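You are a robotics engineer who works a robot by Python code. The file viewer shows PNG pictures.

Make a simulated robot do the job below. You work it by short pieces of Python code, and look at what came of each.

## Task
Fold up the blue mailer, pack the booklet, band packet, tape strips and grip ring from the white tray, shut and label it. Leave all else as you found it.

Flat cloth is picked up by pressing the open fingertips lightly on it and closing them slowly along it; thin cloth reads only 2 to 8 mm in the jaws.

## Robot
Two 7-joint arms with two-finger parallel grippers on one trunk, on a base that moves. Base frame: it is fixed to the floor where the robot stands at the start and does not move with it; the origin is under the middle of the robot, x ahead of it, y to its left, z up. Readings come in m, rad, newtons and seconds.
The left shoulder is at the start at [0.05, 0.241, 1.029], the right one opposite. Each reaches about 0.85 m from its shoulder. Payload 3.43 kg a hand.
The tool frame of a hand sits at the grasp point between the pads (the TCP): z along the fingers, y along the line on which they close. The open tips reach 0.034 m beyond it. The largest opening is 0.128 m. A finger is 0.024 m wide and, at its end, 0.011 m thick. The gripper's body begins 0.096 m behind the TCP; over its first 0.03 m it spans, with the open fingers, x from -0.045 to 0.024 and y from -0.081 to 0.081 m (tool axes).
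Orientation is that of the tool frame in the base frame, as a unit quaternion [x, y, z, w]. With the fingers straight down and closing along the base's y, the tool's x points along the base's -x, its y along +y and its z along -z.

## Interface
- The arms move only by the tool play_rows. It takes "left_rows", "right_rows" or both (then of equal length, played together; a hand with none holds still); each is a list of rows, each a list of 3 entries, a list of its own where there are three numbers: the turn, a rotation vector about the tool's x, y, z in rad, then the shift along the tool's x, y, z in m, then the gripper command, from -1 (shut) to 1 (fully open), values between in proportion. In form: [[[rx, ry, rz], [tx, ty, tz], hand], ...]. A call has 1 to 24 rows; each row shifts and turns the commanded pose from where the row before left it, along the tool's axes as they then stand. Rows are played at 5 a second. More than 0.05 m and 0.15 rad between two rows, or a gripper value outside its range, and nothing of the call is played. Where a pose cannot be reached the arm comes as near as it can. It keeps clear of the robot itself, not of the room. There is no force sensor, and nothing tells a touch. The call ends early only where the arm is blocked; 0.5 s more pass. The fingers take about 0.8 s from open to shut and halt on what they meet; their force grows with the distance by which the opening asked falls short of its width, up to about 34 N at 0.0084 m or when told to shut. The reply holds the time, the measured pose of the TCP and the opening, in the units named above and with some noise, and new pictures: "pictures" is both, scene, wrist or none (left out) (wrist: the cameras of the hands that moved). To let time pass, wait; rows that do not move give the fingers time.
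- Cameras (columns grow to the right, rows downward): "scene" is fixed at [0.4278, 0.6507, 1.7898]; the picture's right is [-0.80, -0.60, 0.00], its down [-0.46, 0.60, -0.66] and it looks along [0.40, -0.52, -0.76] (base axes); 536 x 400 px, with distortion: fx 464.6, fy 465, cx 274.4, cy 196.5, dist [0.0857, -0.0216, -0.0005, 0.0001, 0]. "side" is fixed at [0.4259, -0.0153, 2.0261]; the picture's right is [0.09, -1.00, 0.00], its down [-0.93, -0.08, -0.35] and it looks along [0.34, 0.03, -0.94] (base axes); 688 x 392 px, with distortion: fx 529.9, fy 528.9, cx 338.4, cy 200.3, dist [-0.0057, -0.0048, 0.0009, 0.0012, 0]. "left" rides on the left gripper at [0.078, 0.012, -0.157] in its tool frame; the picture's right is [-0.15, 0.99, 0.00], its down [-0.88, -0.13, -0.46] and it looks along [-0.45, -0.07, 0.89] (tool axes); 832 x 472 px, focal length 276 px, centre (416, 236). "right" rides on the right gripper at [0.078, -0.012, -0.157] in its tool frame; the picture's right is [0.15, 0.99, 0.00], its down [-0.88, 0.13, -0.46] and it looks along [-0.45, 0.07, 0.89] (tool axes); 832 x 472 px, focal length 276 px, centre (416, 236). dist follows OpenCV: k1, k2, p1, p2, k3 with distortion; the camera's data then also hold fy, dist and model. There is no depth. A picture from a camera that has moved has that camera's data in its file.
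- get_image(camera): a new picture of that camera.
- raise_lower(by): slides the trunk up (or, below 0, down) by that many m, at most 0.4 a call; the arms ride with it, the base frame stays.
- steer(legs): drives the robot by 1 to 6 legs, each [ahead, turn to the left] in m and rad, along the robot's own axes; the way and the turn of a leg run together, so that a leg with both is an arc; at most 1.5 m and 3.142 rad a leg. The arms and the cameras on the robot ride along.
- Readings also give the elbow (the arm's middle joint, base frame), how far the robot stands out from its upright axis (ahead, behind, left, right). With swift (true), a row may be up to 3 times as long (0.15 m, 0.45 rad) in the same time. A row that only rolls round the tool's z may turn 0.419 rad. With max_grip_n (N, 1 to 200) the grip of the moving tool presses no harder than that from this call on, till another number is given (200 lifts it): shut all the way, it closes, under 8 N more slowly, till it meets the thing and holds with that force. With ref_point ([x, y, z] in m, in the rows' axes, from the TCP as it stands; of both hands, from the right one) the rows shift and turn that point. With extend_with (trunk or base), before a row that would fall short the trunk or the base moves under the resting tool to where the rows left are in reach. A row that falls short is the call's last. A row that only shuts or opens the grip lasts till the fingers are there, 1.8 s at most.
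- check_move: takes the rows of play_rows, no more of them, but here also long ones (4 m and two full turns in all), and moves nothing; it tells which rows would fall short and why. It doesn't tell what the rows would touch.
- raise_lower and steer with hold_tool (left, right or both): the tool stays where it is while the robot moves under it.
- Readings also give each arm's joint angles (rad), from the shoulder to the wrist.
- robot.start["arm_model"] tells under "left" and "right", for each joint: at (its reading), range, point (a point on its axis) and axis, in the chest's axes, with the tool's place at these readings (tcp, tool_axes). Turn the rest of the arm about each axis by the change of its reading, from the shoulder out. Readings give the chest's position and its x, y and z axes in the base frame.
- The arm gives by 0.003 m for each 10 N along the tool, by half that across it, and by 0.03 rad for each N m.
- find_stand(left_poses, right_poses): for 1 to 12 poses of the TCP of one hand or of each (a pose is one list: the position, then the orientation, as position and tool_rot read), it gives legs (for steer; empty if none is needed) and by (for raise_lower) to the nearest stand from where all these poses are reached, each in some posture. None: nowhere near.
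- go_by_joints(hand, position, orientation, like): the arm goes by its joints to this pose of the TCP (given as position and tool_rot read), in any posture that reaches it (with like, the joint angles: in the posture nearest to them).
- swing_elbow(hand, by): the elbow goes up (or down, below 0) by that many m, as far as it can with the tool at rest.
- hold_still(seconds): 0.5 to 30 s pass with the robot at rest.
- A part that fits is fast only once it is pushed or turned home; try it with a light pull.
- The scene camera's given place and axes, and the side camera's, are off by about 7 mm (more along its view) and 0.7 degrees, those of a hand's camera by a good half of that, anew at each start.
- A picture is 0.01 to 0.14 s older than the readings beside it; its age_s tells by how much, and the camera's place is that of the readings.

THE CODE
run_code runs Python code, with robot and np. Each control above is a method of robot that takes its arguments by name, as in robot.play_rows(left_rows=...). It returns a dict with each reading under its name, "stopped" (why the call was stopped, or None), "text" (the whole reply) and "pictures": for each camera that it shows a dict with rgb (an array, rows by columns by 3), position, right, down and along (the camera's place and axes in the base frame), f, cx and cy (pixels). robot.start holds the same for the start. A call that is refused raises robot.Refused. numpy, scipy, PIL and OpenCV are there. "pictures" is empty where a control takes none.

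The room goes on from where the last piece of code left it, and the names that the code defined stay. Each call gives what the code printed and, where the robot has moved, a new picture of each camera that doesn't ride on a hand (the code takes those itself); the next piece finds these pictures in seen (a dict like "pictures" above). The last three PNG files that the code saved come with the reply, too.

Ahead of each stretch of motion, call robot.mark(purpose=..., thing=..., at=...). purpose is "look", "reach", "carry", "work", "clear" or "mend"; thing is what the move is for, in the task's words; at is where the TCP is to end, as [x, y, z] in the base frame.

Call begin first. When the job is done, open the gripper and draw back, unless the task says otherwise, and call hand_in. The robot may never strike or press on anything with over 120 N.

Request:
begin()

```text
The code runs in /workdir/runs/start0.
time: 0.0
left_position: [0.5012, 0.0819, 1.1059]
left_tool_rot: [-0.001, 1.0, 0.0, 0.0]
left_opening: 0.128
left_joint angles: [2.183, 0.136, -1.587, 0.85, 2.011, -2.011, 0.81]
left_elbow: [0.3036, 0.2633, 1.2041]
right_position: [0.4025, -0.3444, 1.0767]
right_tool_rot: [0.001, 1.0, 0.0, -0.001]
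right_opening: 0.128
right_joint angles: [-0.307, 2.346, 0.667, 1.545, -0.829, 1.773, -2.704]
right_elbow: [0.1336, -0.4544, 1.2381]
trunk travel left (down, up): [-0.2, 0.201]
robot x, y, heading: [0.0019, -0.0035, 0.001]
stands out: [0.55, 0.28, 0.326, 0.527]
chest position: [-0.0007, 0.0, 1.0289]
chest axes: [[1.0, 0.0, 0.0], [0.0, 1.0, 0.0], [0.0, 0.0, 1.0]]
at 0 s; pictures: scene, side
```

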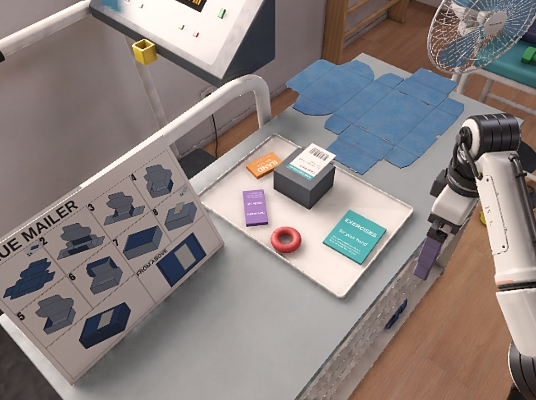

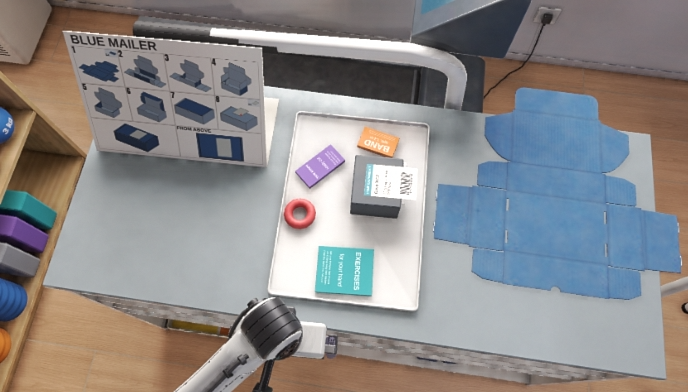

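```python
import numpy as np, cv2, os
from PIL import Image
print(robot.start.keys())
print(robot.start['text'])
print(robot.start['arm_model'])
P={}
for c in ['scene','side','left','right']:
    r=robot.get_image(camera=c)
    p=r['pictures'][c]
    P[c]=p
    print(c,{k:(v if k!='rgb' else v.shape) for k,v in p.items()})
def save(name,img,s=1,box=None,interp=cv2.INTER_CUBIC):
    if box is not None:
        x0,y0,x1,y1=box; img=img[y0:y1,x0:x1]
    if s!=1: img=cv2.resize(img,None,fx=s,fy=s,interpolation=interp)
    Image.fromarray(img).save(name)
save('a.png',P['side']['rgb'],5,(50,20,290,180))
save('b.png',P['scene']['rgb'],5,(0,130,240,390))
save('c.png',P['side']['rgb'],4,(420,70,688,320))
```

```text
dict_keys(['stopped', 'text', 'time', 'left_position', 'left_tool_rot', 'left_opening', 'left_joint angles', 'left_elbow', 'right_position', 'right_tool_rot', 'right_opening', 'right_joint angles', 'right_elbow', 'trunk travel left (down, up)', 'robot x, y, heading', 'stands out', 'chest position', 'chest axes', 'pictures', 'arm_model'])
time: 0.0
left_position: [0.5012, 0.0819, 1.1059]
left_tool_rot: [-0.001, 1.0, 0.0, 0.0]
left_opening: 0.128
left_joint angles: [2.183, 0.136, -1.587, 0.85, 2.011, -2.011, 0.81]
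left_elbow: [0.3036, 0.2633, 1.2041]
right_position: [0.4025, -0.3444, 1.0767]
right_tool_rot: [0.001, 1.0, 0.0, -0.001]
right_opening: 0.128
right_joint angles: [-0.307, 2.346, 0.667, 1.545, -0.829, 1.773, -2.704]
right_elbow: [0.1336, -0.4544, 1.2381]
trunk travel left (down, up): [-0.2, 0.201]
robot x, y, heading: [0.0019, -0.0035, 0.001]
stands out: [0.55, 0.28, 0.326, 0.527]
chest position: [-0.0007, 0.0, 1.0289]
chest axes: [[1.0, 0.0, 0.0], [0.0, 1.0, 0.0], [0.0, 0.0, 1.0]]
{'left': {'at': [2.18376, 0.13596, -1.58598, 0.8505, 2.01044, -2.0101, 0.80948], 'range': [[-1.15192, 2.96706], [-0.40143, 2.56563], [-2.56563, 2.56563], [0.03491, 2.51327], [-2.86234, 2.86234], [-2.00713, 2.00713], [-3.00197, 3.00197]], 'point': [[0.05, 0.1767, 0.0], [0.05, 0.2411, 0.0], [0.1254, 0.2538, 0.053], [0.3036, 0.2634, 0.178], [0.3742, 0.2156, 0.2265], [0.5016, 0.0819, 0.3132], [0.5016, 0.0819, 0.2582]], 'axis': [[0.0, -1.0, 0.0], [-0.5752, 0.0, 0.818], [-0.8104, -0.1355, -0.5699], [0.5735, 0.0151, -0.8191], [-0.6244, 0.6553, -0.4251], [-0.7239, -0.6899, 0.0], [0.0001, -0.0001, 1.0]], 'slides': [False, False, False, False, False, False, False], 'tcp': [0.5015, 0.0819, 0.0772], 'tool_axes': [[-1.0, -0.0001, 0.0001], [-0.0001, 1.0, 0.0001], [-0.0001, 0.0001, -1.0]]}, 'right': {'at': [-0.30631, 2.3459, 0.66672, 1.54462, -0.82868, 1.77343, -2.70421], 'range': [[-1.15192, 2.96706], [-0.40143, 2.56563], [-2.56563, 2.56563], [0.03491, 2.51327], [-2.86234, 2.86234], [-2.00713, 2.00713], [-3.00197, 3.00197]], 'point': [[0.05, -0.1768, 0.0], [0.05, -0.2412, 0.0], [0.0696, -0.3076, 0.062], [0.1331, -0.454, 0.2105], [0.2221, -0.4287, 0.2431], [0.4032, -0.3443, 0.2842], [0.4032, -0.3443, 0.2292]], 'axis': [[0.0, -1.0, 0.0], [-0.9534, 0.0, 0.3016], [0.2111, -0.7144, 0.6672], [-0.4203, 0.5499, 0.7218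], [0.8877, 0.4139, 0.2016], [-0.4225, 0.9064, -0.0003], [0.0004, -0.0001, -1.0]], 'slides': [False, False, False, False, False, False, False], 'tcp': [0.4032, -0.3443, 0.0482], 'tool_axes': [[-1.0, 0.0011, -0.0004], [0.0011, 1.0, -0.0001], [0.0004, -0.0001, -1.0]]}}
scene {'position': array([0.4278, 0.6507, 1.7898]), 'right': array([-0.7976, -0.6032,  0.    ]), 'down': array([-0.4557,  0.6027, -0.6551]), 'along': array([ 0.3951, -0.5225, -0.7556]), 'f': 464.6, 'cx': 274.4, 'cy': 196.5, 'fy': 465.0, 'dist': array([ 0.0857, -0.0216, -0.0005,  0.0001,  0.    ]), 'model': 'radial', 'age_s': 0.119, 'rgb': (400, 536, 3)}
side {'position': array([ 0.4259, -0.0153,  2.0261]), 'right': array([ 0.0859, -0.9963,  0.    ]), 'down': array([-0.9347, -0.0806, -0.3462]), 'along': array([ 0.3449,  0.0297, -0.9382]), 'f': 529.9, 'cx': 338.4, 'cy': 200.3, 'fy': 528.9, 'dist': array([-0.0057, -0.0048,  0.0009,  0.0012,  0.    ]), 'model': 'radial', 'age_s': 0.082, 'rgb': (392, 688, 3)}
left {'position': array([0.4248, 0.0944, 1.2629]), 'right': array([0.1464, 0.9892, 0.0012]), 'down': array([ 0.8799, -0.1308,  0.4567]), 'along': array([ 0.452 , -0.0659, -0.8896]), 'f': 276.3, 'cx': 416.0, 'cy': 236.0, 'age_s': 0.036, 'rgb': (472, 832, 3)}
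right {'position': array([ 0.3261, -0.3558,  1.2337]), 'right': array([-1.460e-01,  9.893e-01,  5.000e-04]), 'down': array([0.8803, 0.1296, 0.4564]), 'along': array([ 0.4515,  0.0671, -0.8898]), 'f': 276.3, 'cx': 416.0, 'cy': 236.0, 'age_s': 0.042, 'rgb': (472, 832, 3)}
at 0 s; pictures: a.png, b.png, c.png
```

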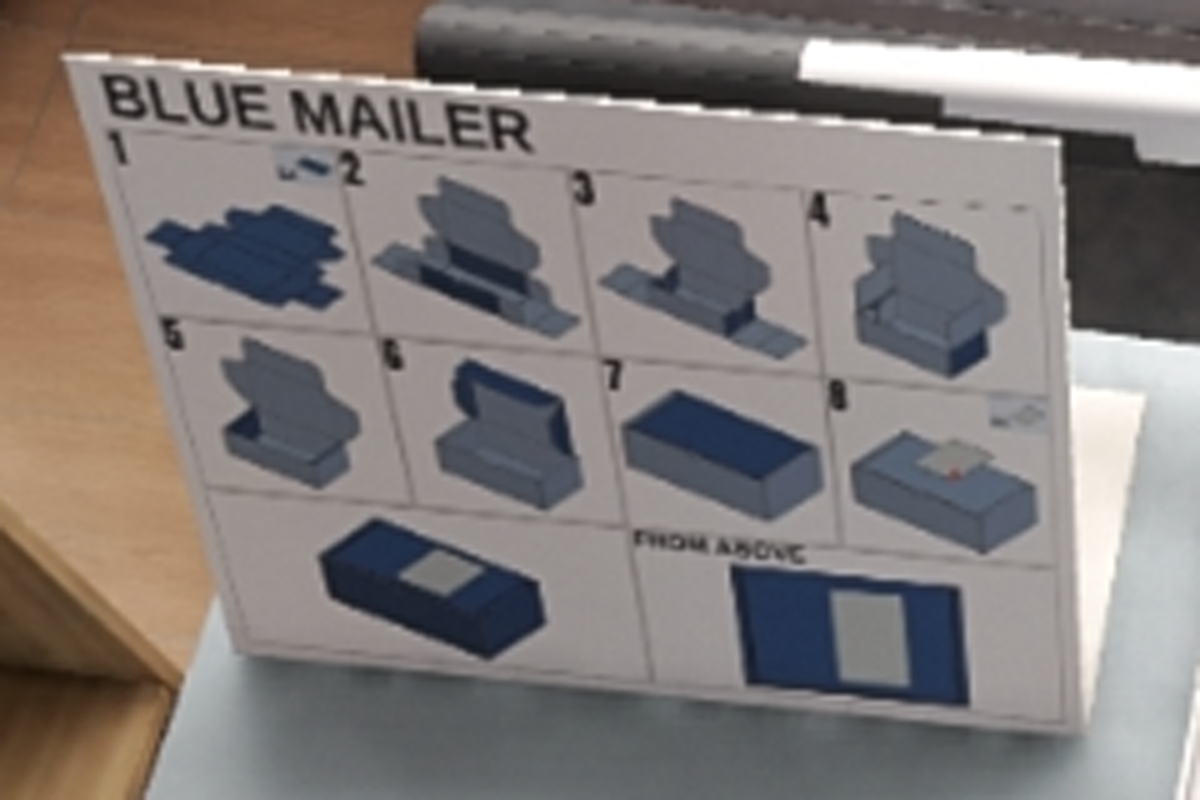

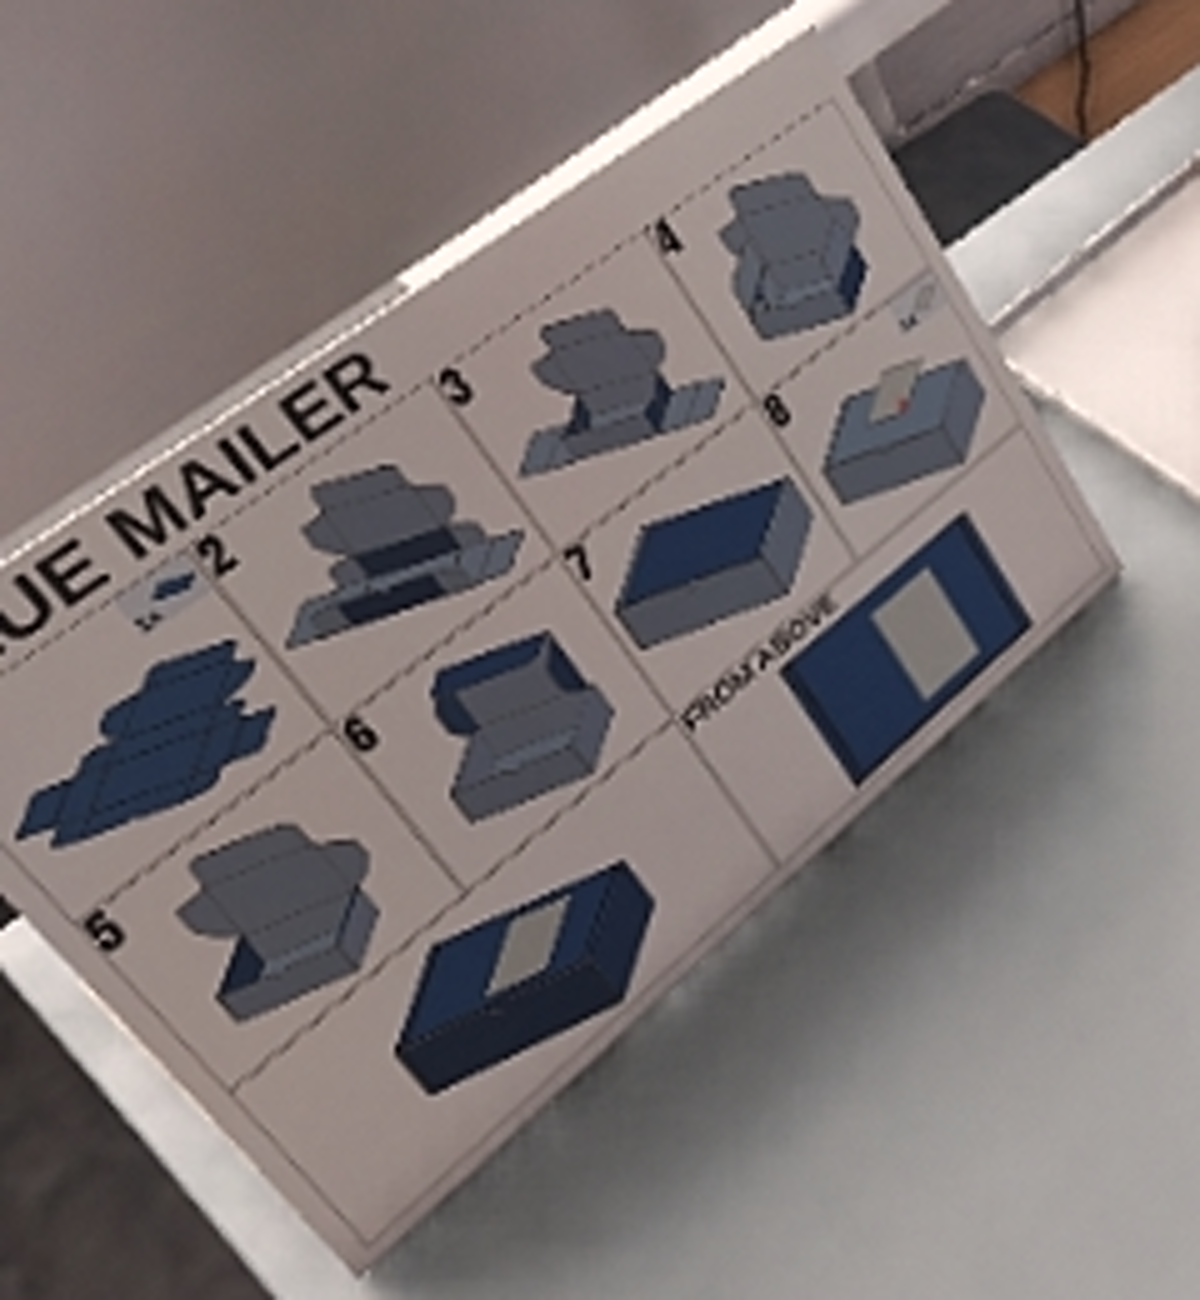

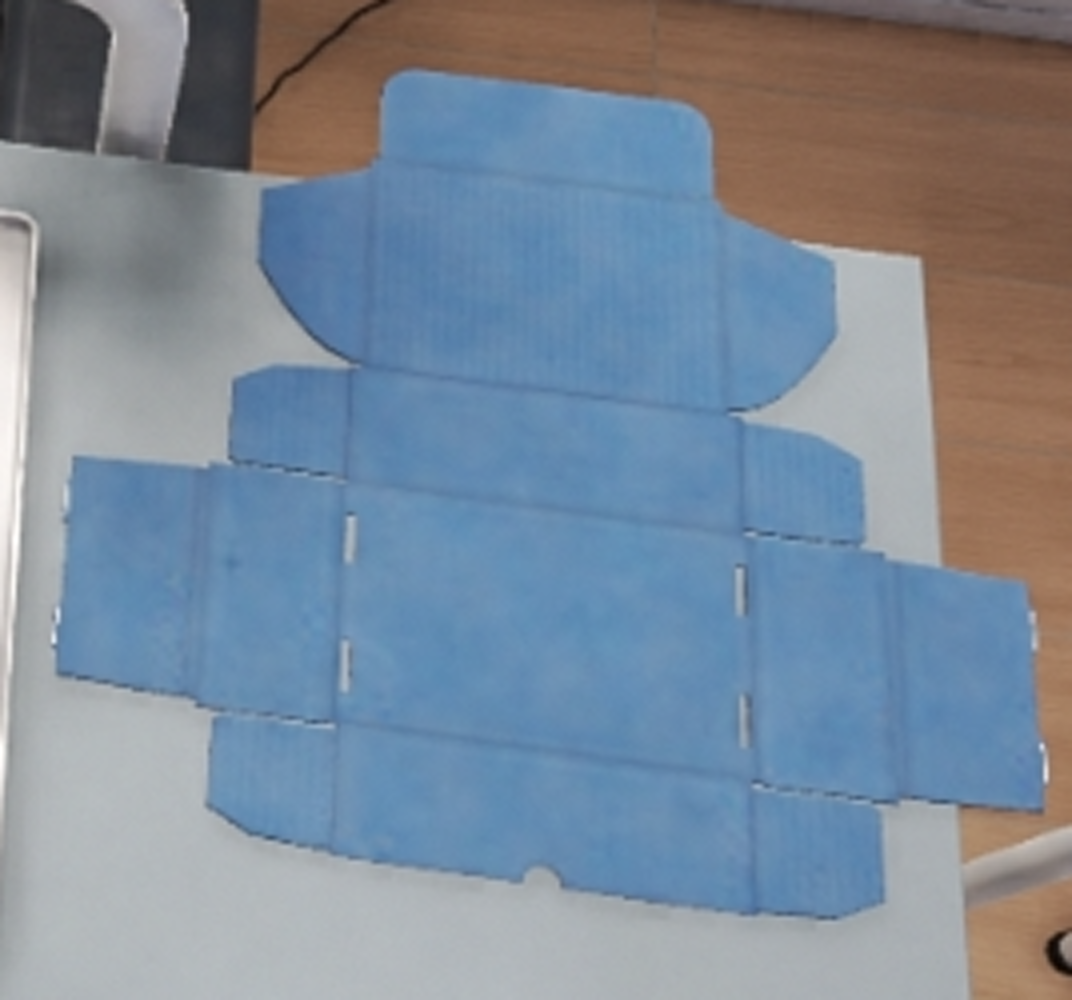

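```python
save('a.png',P['left']['rgb'],1.6)
save('b.png',P['right']['rgb'],1.6)
save('c.png',P['scene']['rgb'],4,(190,40,480,310))
```

```text
at 0 s; pictures: a.png, b.png, c.png
```

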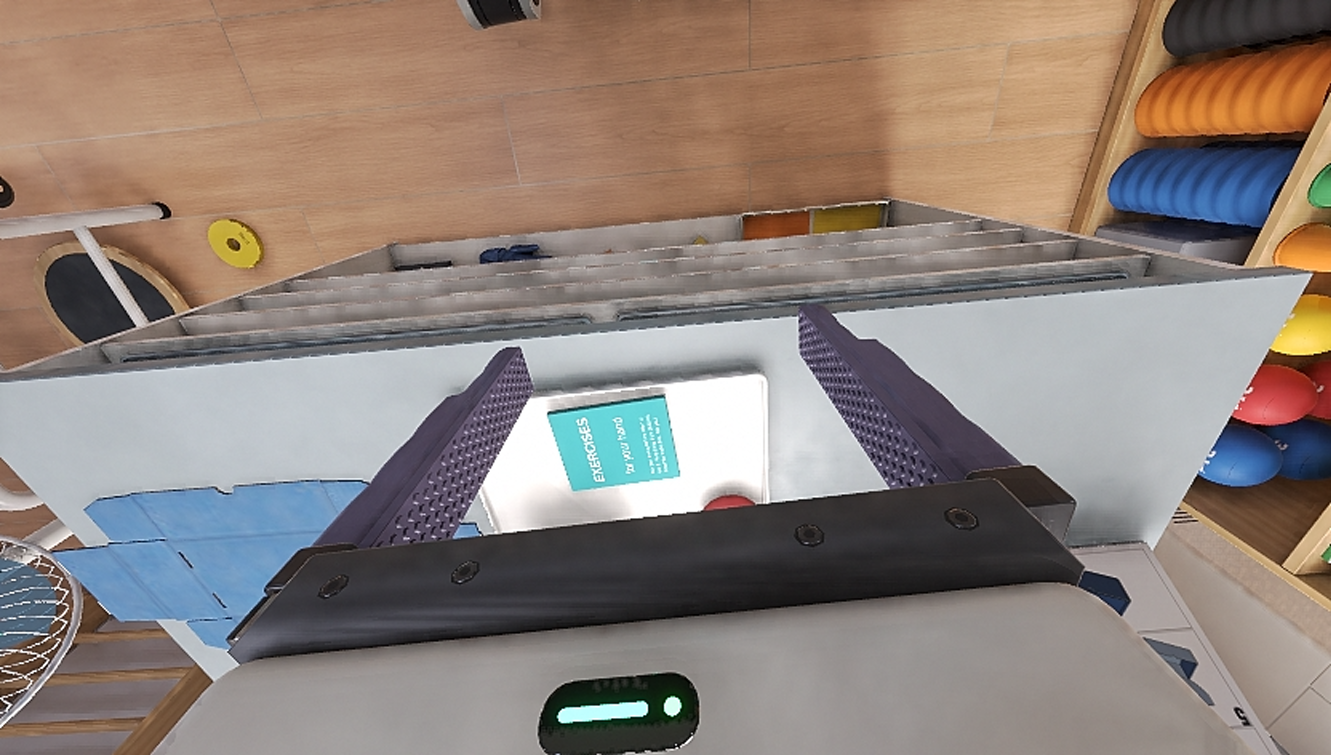

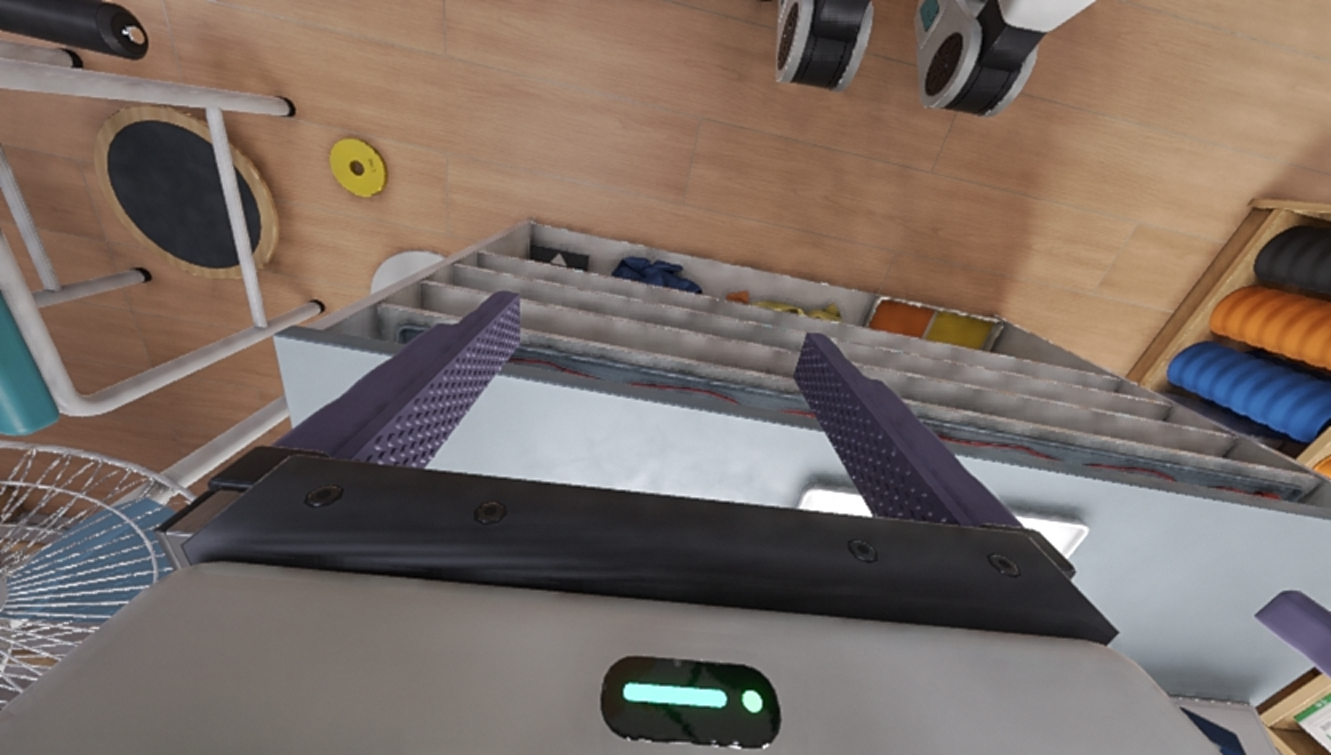

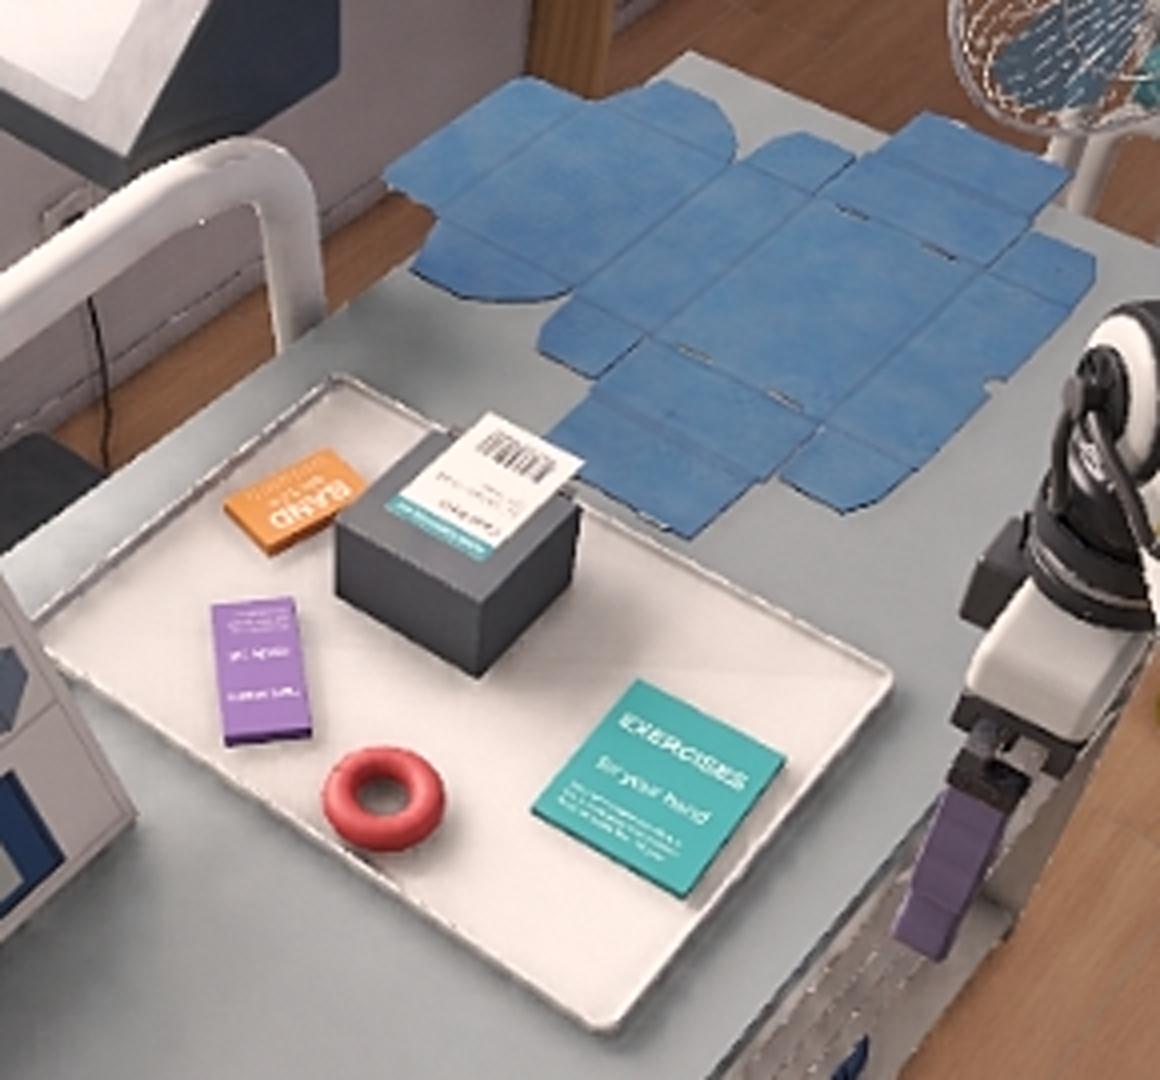

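```python
from scipy.spatial.transform import Rotation as Rot
from scipy.optimize import least_squares
np.set_printoptions(precision=4,suppress=True,linewidth=150)
def avg(c,n=8):
    acc=None
    for i in range(n):
        p=robot.get_image(camera=c)['pictures'][c]
        acc=p['rgb'].astype(float) if acc is None else acc+p['rgb']
    p=dict(p); p['rgb']=(acc/n).round().astype(np.uint8); return p
def Kd(p):
    K=np.array([[p['f'],0,p['cx']],[0,p.get('fy',p['f']),p['cy']],[0,0,1.]])
    return K,np.array(p.get('dist',np.zeros(5)),float)
def Rm(p): return np.array([p['right'],p['down'],p['along']],float)
def ray(p,uv):
    K,d=Kd(p); x=cv2.undistortPoints(np.array([[uv]],float),K,d)[0,0]
    v=Rm(p).T@np.array([x[0],x[1],1.]); return v/np.linalg.norm(v)
def proj(p,X):
    X=np.atleast_2d(np.array(X,float)); K,d=Kd(p)
    Xc=(X-p['position'])@Rm(p).T
    return cv2.projectPoints(Xc,np.zeros(3),np.zeros(3),K,d)[0][:,0]
def onz(p,uv,z):
    v=ray(p,uv); o=np.array(p['position']); return o+v*(z-o[2])/v[2]
def tri(obs):
    A=np.zeros((3,3));b=np.zeros(3)
    for p,uv in obs:
        v=ray(p,uv);M=np.eye(3)-np.outer(v,v);A+=M;b+=M@p['position']
    X=np.linalg.solve(A,b)
    return X,[float(np.linalg.norm(proj(p,X)[0]-uv).round(1)) for p,uv in obs]
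def zoom(name,p,box,s,grid=10,pts=None,lines=None,gamma=1):
    img=p['rgb'] if isinstance(p,dict) else p
    x0,y0,x1,y1=box
    im=cv2.resize(img[y0:y1,x0:x1],None,fx=s,fy=s,interpolation=cv2.INTER_CUBIC).copy()
    if gamma!=1: im=(255*(im/255.)**gamma).astype(np.uint8)
    T=lambda u,v:(int(round((u-x0+.5)*s-.5)),int(round((v-y0+.5)*s-.5)))
    if grid:
        for u in range((x0//grid+1)*grid,x1,grid):
            a=T(u,y0)[0]; cv2.line(im,(a,0),(a,8),(255,255,0),1); cv2.putText(im,str(u),(a-12,20),0,0.38,(255,255,0),1)
        for v in range((y0//grid+1)*grid,y1,grid):
            a=T(x0,v)[1]; cv2.line(im,(0,a),(8,a),(255,255,0),1); cv2.putText(im,str(v),(10,a+4),0,0.38,(255,255,0),1)
    if pts is not None:
        for u,v in pts: cv2.circle(im,T(u,v),2,(255,0,0),-1)
    if lines is not None:
        for L in lines:
            for a,b in zip(L[:-1],L[1:]): cv2.line(im,T(*a),T(*b),(255,60,0),1,cv2.LINE_AA)
    Image.fromarray(im).save(name)
P0={c:avg(c) for c in ['scene','side','left','right']}
zoom('a.png',P0['side'],(425,75,688,310),5)
zoom('b.png',P0['scene'],(275,45,475,185),6)
zoom('c.png',P0['left'],(0,270,320,430),4,20)
```

```text
at 0 s; pictures: a.png, b.png, c.png
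```

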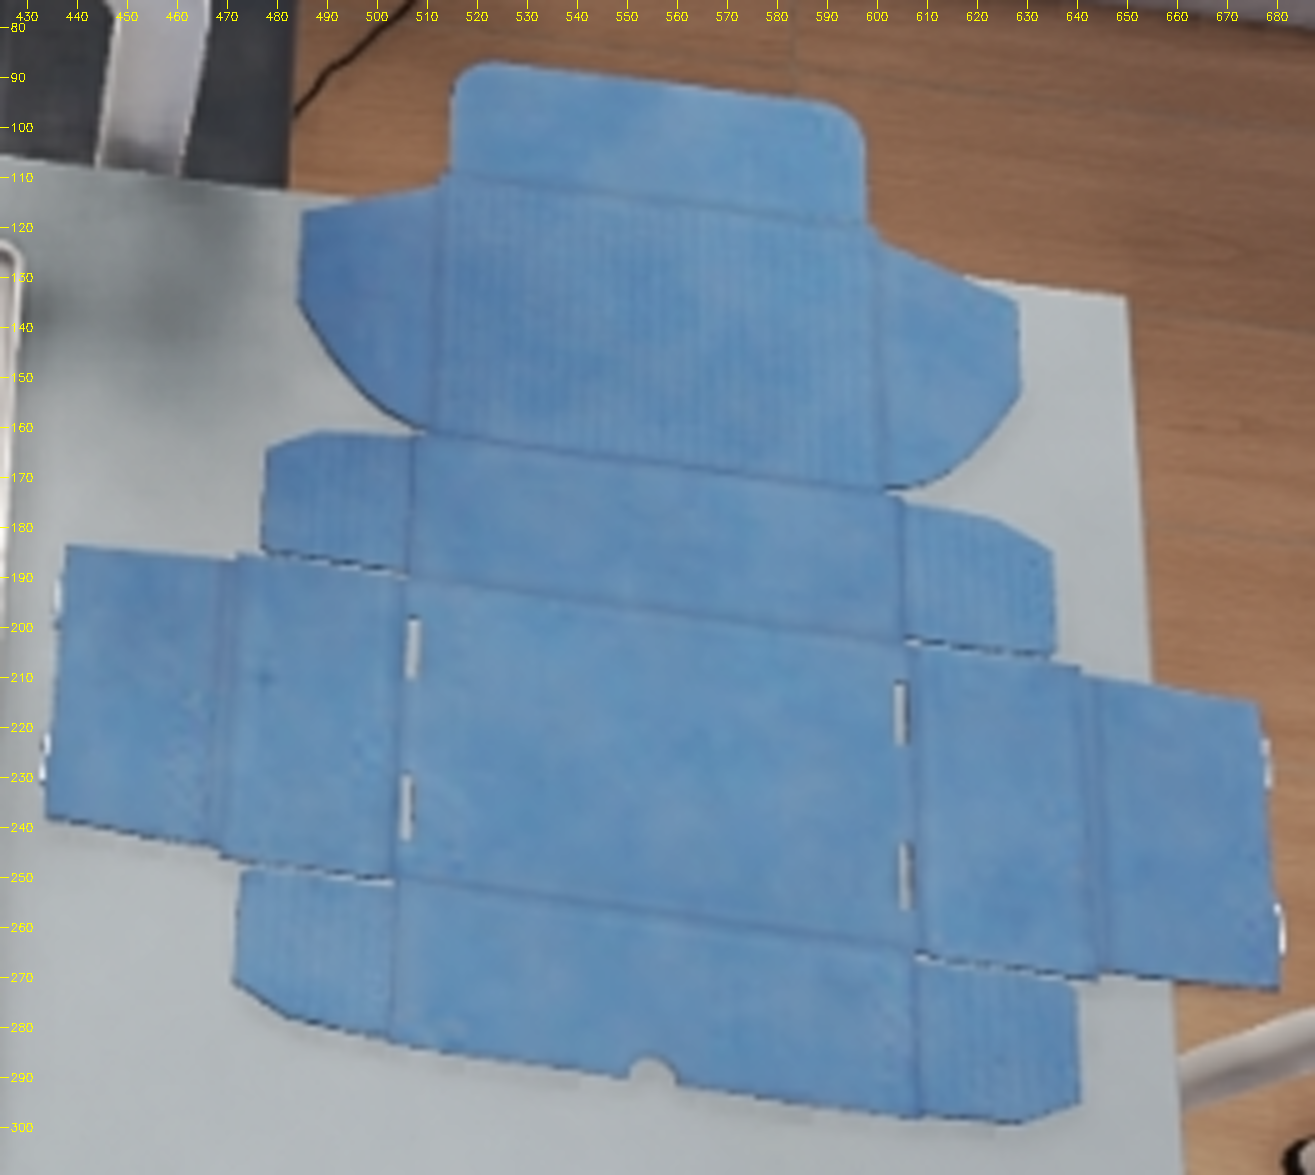

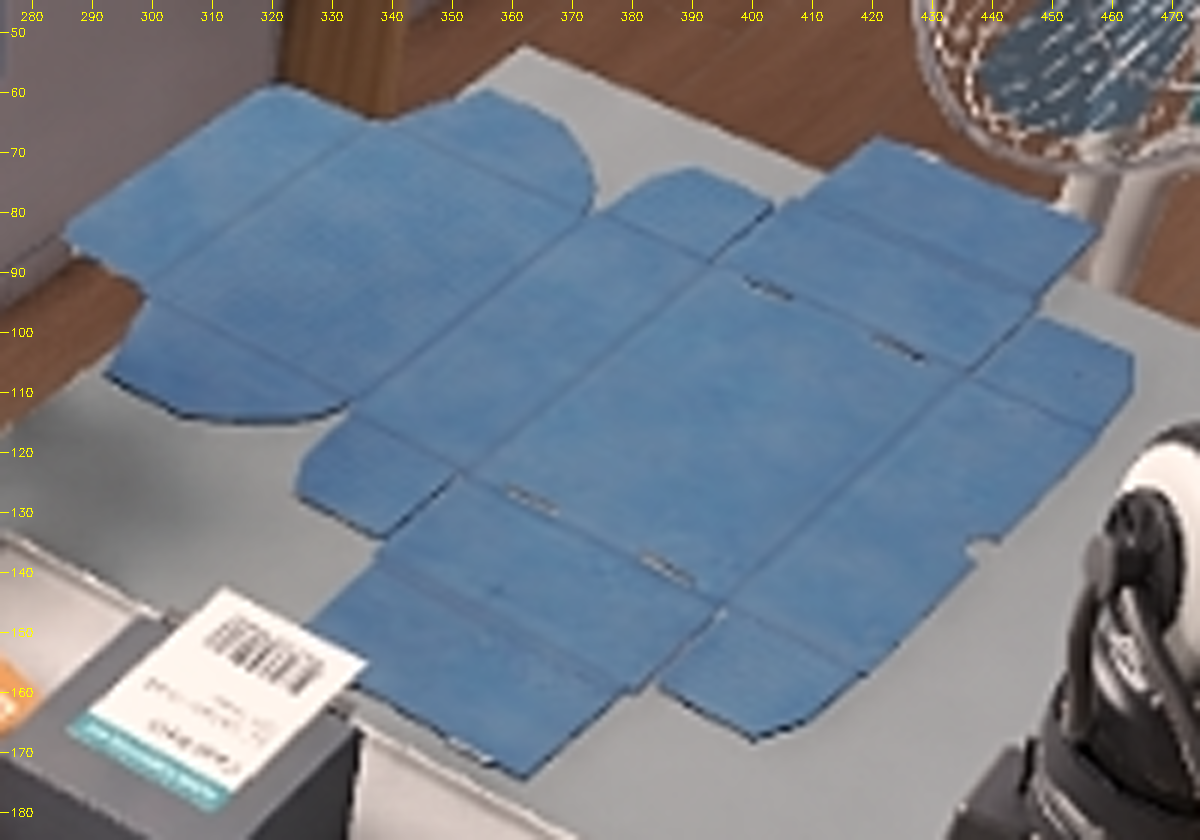

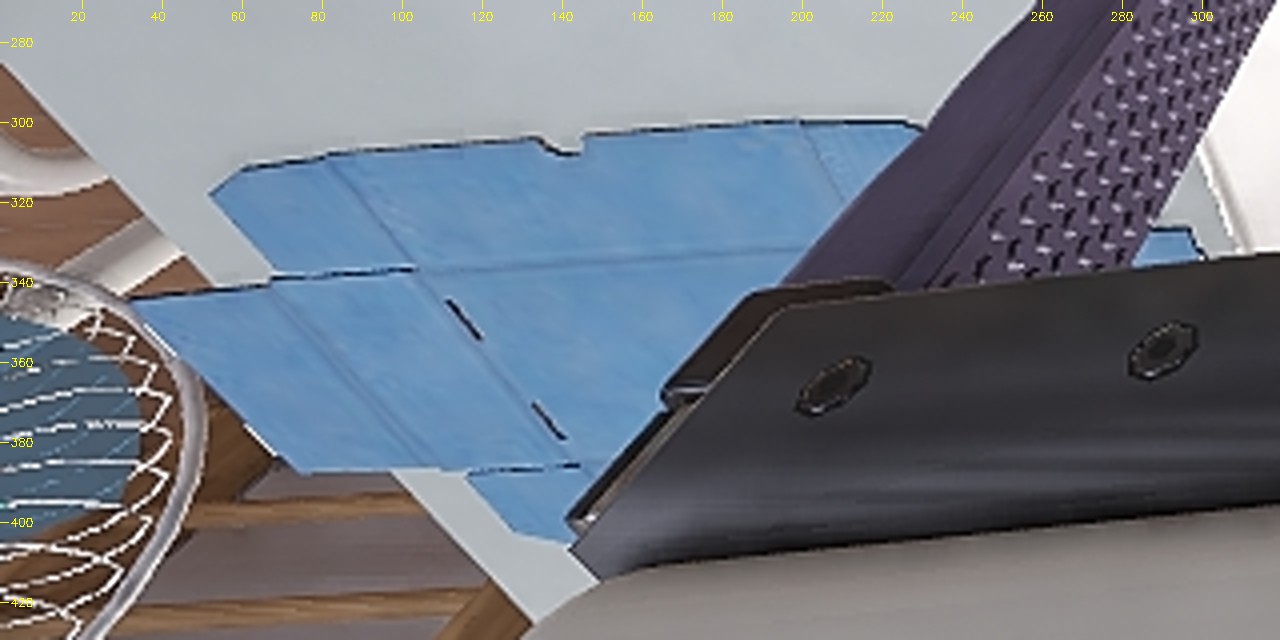

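```python
def uz(x0,y0,s): return lambda X,Y:(x0+(X+.5)/s-.5,y0+(Y+.5)/s-.5)
S=uz(425,75,5); C=uz(275,45,6); Lc=uz(0,270,4)
sd,sc,lc=P0['side'],P0['scene'],P0['left']
pts={
'BL':((408,577),(463,472),None),'BR':((908,645),(716,262),(582,465)),'FL':((395,880),(727,603),None),'FR':((917,950),(968,373),(418,270)),
'sLB':((413,648),(532,499),None),'sLF':((406,808),(668,568),None),'sRB':((901,713),(770,289),(548,421)),'sRF':((906,877),(900,348),(464,320)),
'tabcorner':((1126,297),(526,45),None),
'frontwallL':((390,1043),(868,673),(800,121)),'frontwallR':((920,1117),(1097,432),(327,156)),
'notch':((651,1058),(968,548),(570,155)),
'FearL_tip':((233,982),(755,741),None),'FearR_tip':((1081,1103),(1132,355),(211,193)),
'innerL_F':((46,818),(527,778),None),'innerR_F':((1279,991),(1099,229),(130,299)),'innerR_B':((1258,704),(880,137),(300,472)),
'outerL_F':((220,857),(638,694),None),'outerL_B':((238,554),(376,542),None),
'outerR_B':((1080,665),(790,199),None),
'BearL':((262,549),(383,537),None),'BearR':((1055,656),(773,205),(468,474)),
'lidL':((432,433),(352,403),None),'lidR':((885,490),(588,213),None),
'lidTL':((443,180),(148,297),None),'lidTR':((872,228),(385,124),None),
'wingL':((303,212),(104,376),None),'wingR':((1017,300),(490,91),None),
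}
X0={}
for k,(a,b,c) in pts.items():
    obs=[(sd,S(*a)),(sc,C(*b))]
    X,e=tri(obs); X0[k]=X
    s=f'{k:12s} {X} {e}'
    if c: 
        X2,e2=tri([(sd,S(*a)),(lc,Lc(*c))]); X3,e3=tri([(sc,C(*b)),(lc,Lc(*c))]); s+=f'   side+left {X2} {e2}  scene+left {X3} {e3}'
    print(s)
```

```text
BL           [ 0.9089 -0.3706  0.861 ] [2.1, 1.6]
BR           [ 0.8914 -0.6015  0.8627] [3.2, 2.3]   side+left [ 0.9063 -0.5977  0.8629] [3.6, 3.9]  scene+left [ 0.86   -0.5256  0.9095] [2.2, 4.7]
FL           [ 0.7577 -0.3605  0.8633] [3.0, 2.3]
FR           [ 0.7432 -0.5926  0.8627] [4.1, 2.9]   side+left [ 0.7583 -0.5922  0.8601] [2.6, 3.1]  scene+left [ 0.7177 -0.5082  0.9158] [2.7, 6.3]
sLB          [ 0.871  -0.3714  0.8631] [2.7, 2.1]
sLF          [ 0.7924 -0.3664  0.8629] [2.9, 2.2]
sRB          [ 0.8561 -0.5943  0.8648] [3.4, 2.4]   side+left [ 0.8704 -0.5927  0.863 ] [2.7, 3.1]  scene+left [ 0.8285 -0.5249  0.9075] [2.1, 4.6]
sRF          [ 0.7786 -0.5908  0.8627] [3.2, 2.3]   side+left [ 0.7919 -0.5887  0.8624] [2.9, 3.4]  scene+left [ 0.7539 -0.5148  0.911 ] [2.2, 5.1]
tabcorner    [ 1.0823 -0.7232  0.8643] [3.6, 2.4]
frontwallL   [ 0.6828 -0.3568  0.8627] [3.2, 2.5]   side+left [ 0.6959 -0.3544  0.8609] [3.0, 3.8]  scene+left [ 0.6585 -0.2838  0.9254] [1.0, 2.1]
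frontwallR   [ 0.6699 -0.5885  0.8605] [3.4, 2.5]   side+left [ 0.6837 -0.5875  0.8591] [3.0, 3.9]  scene+left [ 0.6504 -0.4989  0.9182] [3.0, 7.5]
notch        [ 0.6861 -0.4738  0.8563] [3.8, 2.8]   side+left [ 0.6986 -0.4695  0.862 ] [2.8, 3.5]  scene+left [ 0.6588 -0.3806  0.9281] [1.4, 3.2]
FearL_tip    [ 0.7052 -0.2886  0.8591] [3.1, 2.5]
FearR_tip    [ 0.6819 -0.6607  0.8586] [3.7, 2.6]   side+left [ 0.6963 -0.6589  0.8591] [3.2, 4.0]  scene+left [ 0.6622 -0.5661  0.9158] [3.3, 8.6]
innerL_F     [ 0.7752 -0.2035  0.8606] [2.5, 2.0]
innerR_F     [ 0.7401 -0.7545  0.8589] [3.7, 2.5]   side+left [ 0.7547 -0.7527  0.8594] [3.2, 3.9]  scene+left [ 0.7193 -0.6645  0.9084] [3.3, 8.5]
innerR_B     [ 0.874  -0.7603  0.8631] [4.0, 2.7]   side+left [ 0.8904 -0.7592  0.862 ] [3.0, 3.4]  scene+left [ 0.8441 -0.6743  0.9086] [2.9, 6.8]
outerL_F     [ 0.7625 -0.2825  0.8606] [3.0, 2.4]
outerL_B     [ 0.9099 -0.2884  0.8714] [1.9, 1.5]
outerR_B     [ 0.8886 -0.6824  0.8593] [3.7, 2.5]
BearL        [ 0.9147 -0.3014  0.8643] [2.6, 2.0]
BearR        [ 0.8927 -0.6711  0.8596] [3.4, 2.3]   side+left [ 0.9063 -0.6672  0.8618] [3.1, 3.4]  scene+left [ 0.8619 -0.593   0.9057] [2.1, 4.6]
lidL         [ 0.9844 -0.384   0.8607] [2.3, 1.7]
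lidR         [ 0.968  -0.5959  0.866 ] [3.3, 2.3]
lidTL        [ 1.1219 -0.3927  0.8624] [2.8, 2.1]
lidTR        [ 1.105  -0.5997  0.8691] [4.3, 3.0]
wingL        [ 1.0997 -0.3231  0.8622] [2.1, 1.6]
wingR        [ 1.0754 -0.6697  0.8644] [3.8, 2.6]
at 0 s; pictures: none, as the robot has not moved
```

```python
zoom('a.png',P0['side'],(255,100,445,370),4.5)
zoom('b.png',P0['scene'],(190,125,450,305),5)
zoom('c.png',P0['left'],(280,180,540,340),5)
```

```text
at 0 s; pictures: a.png, b.png, c.png
```

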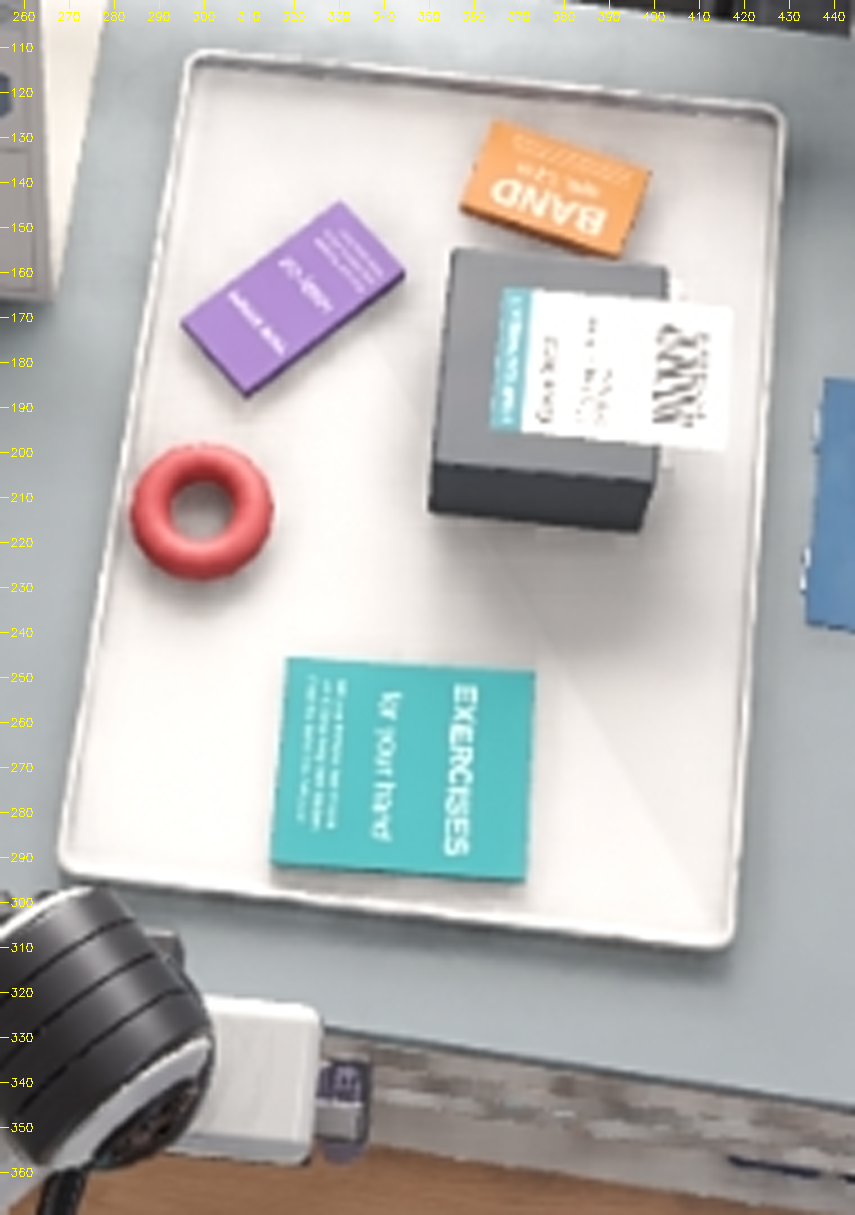

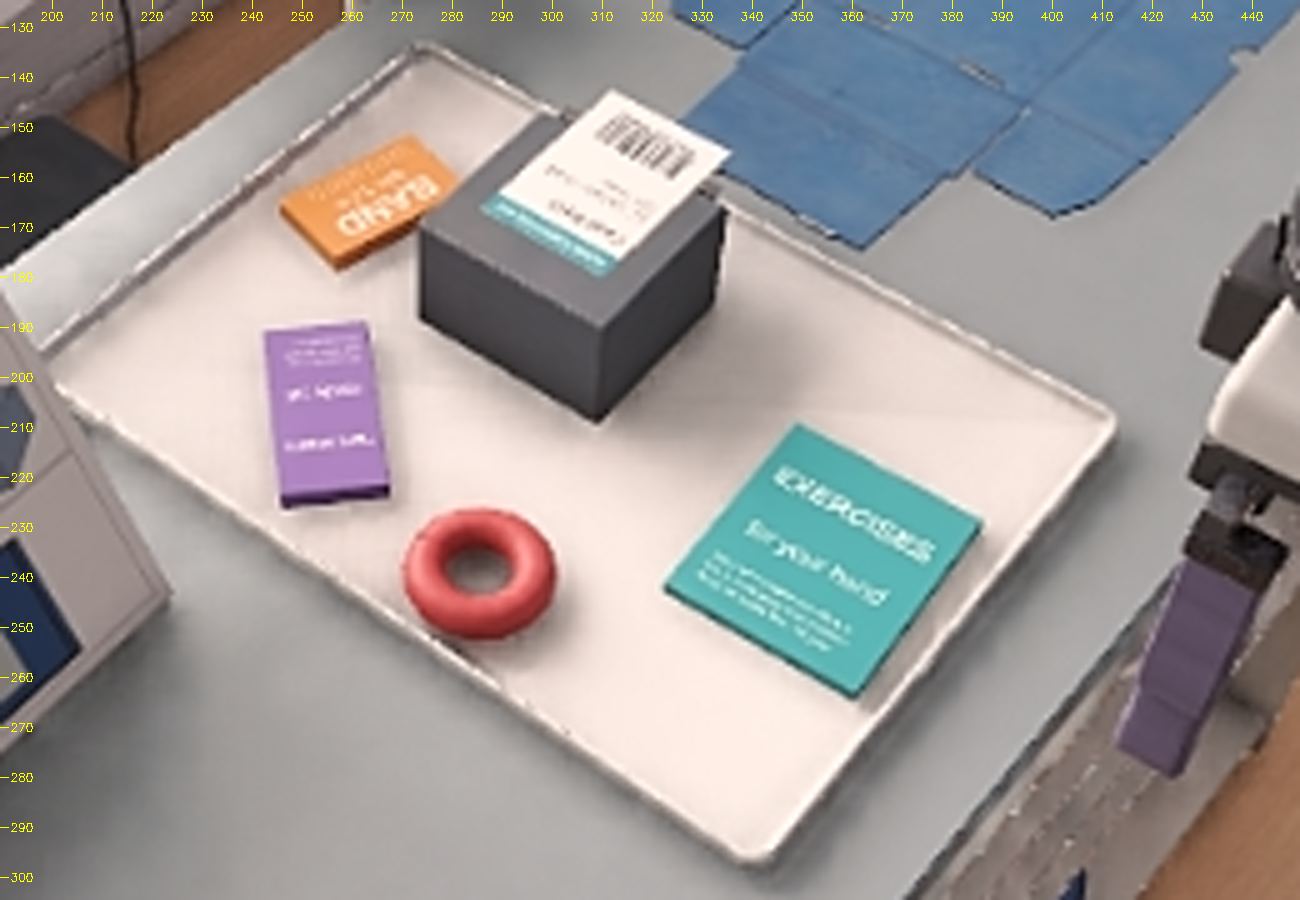

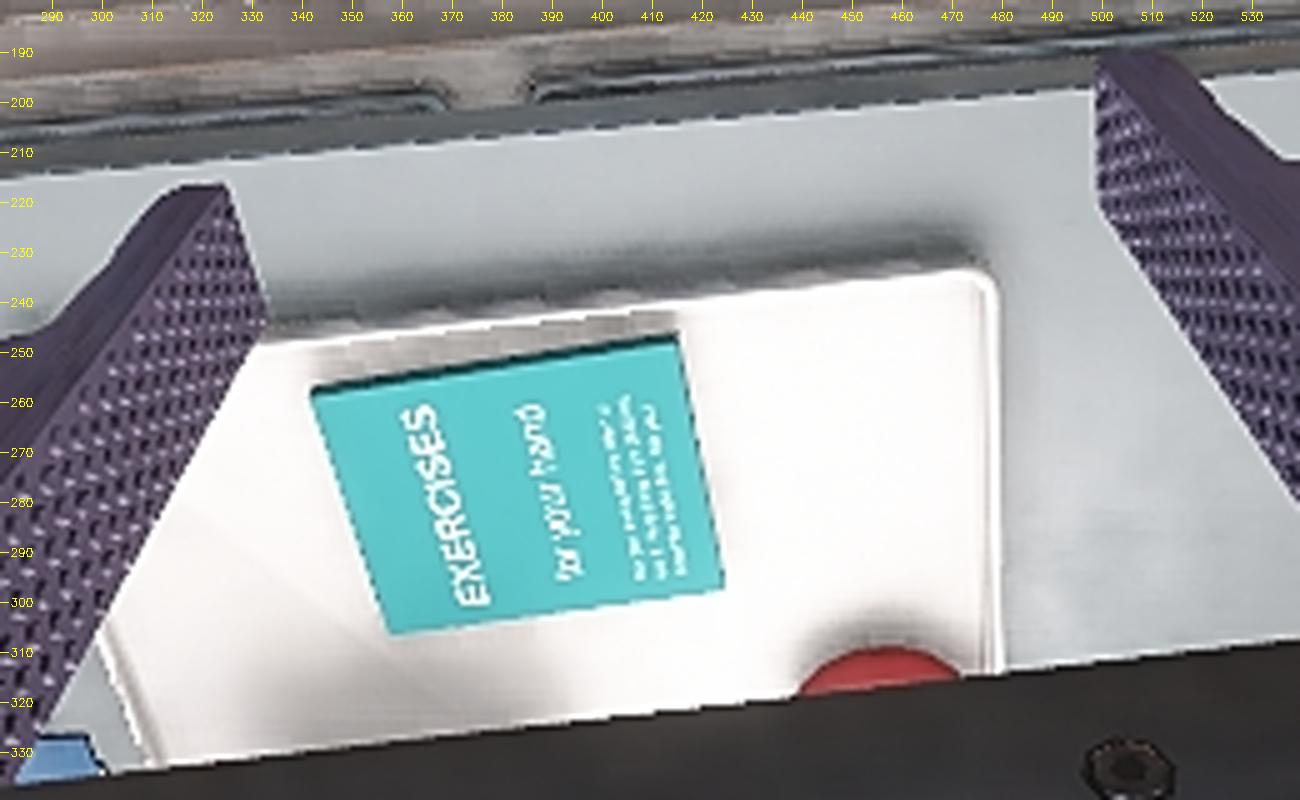

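```python
zoom('a.png',P0['side'],(0,0,688,392),2.2,20)
zoom('b.png',P0['scene'],(0,0,536,400),2.6,20)
zoom('c.png',P0['right'],(0,0,832,472),1.8,40)
```

```text
at 0 s; pictures: a.png, b.png, c.png
```

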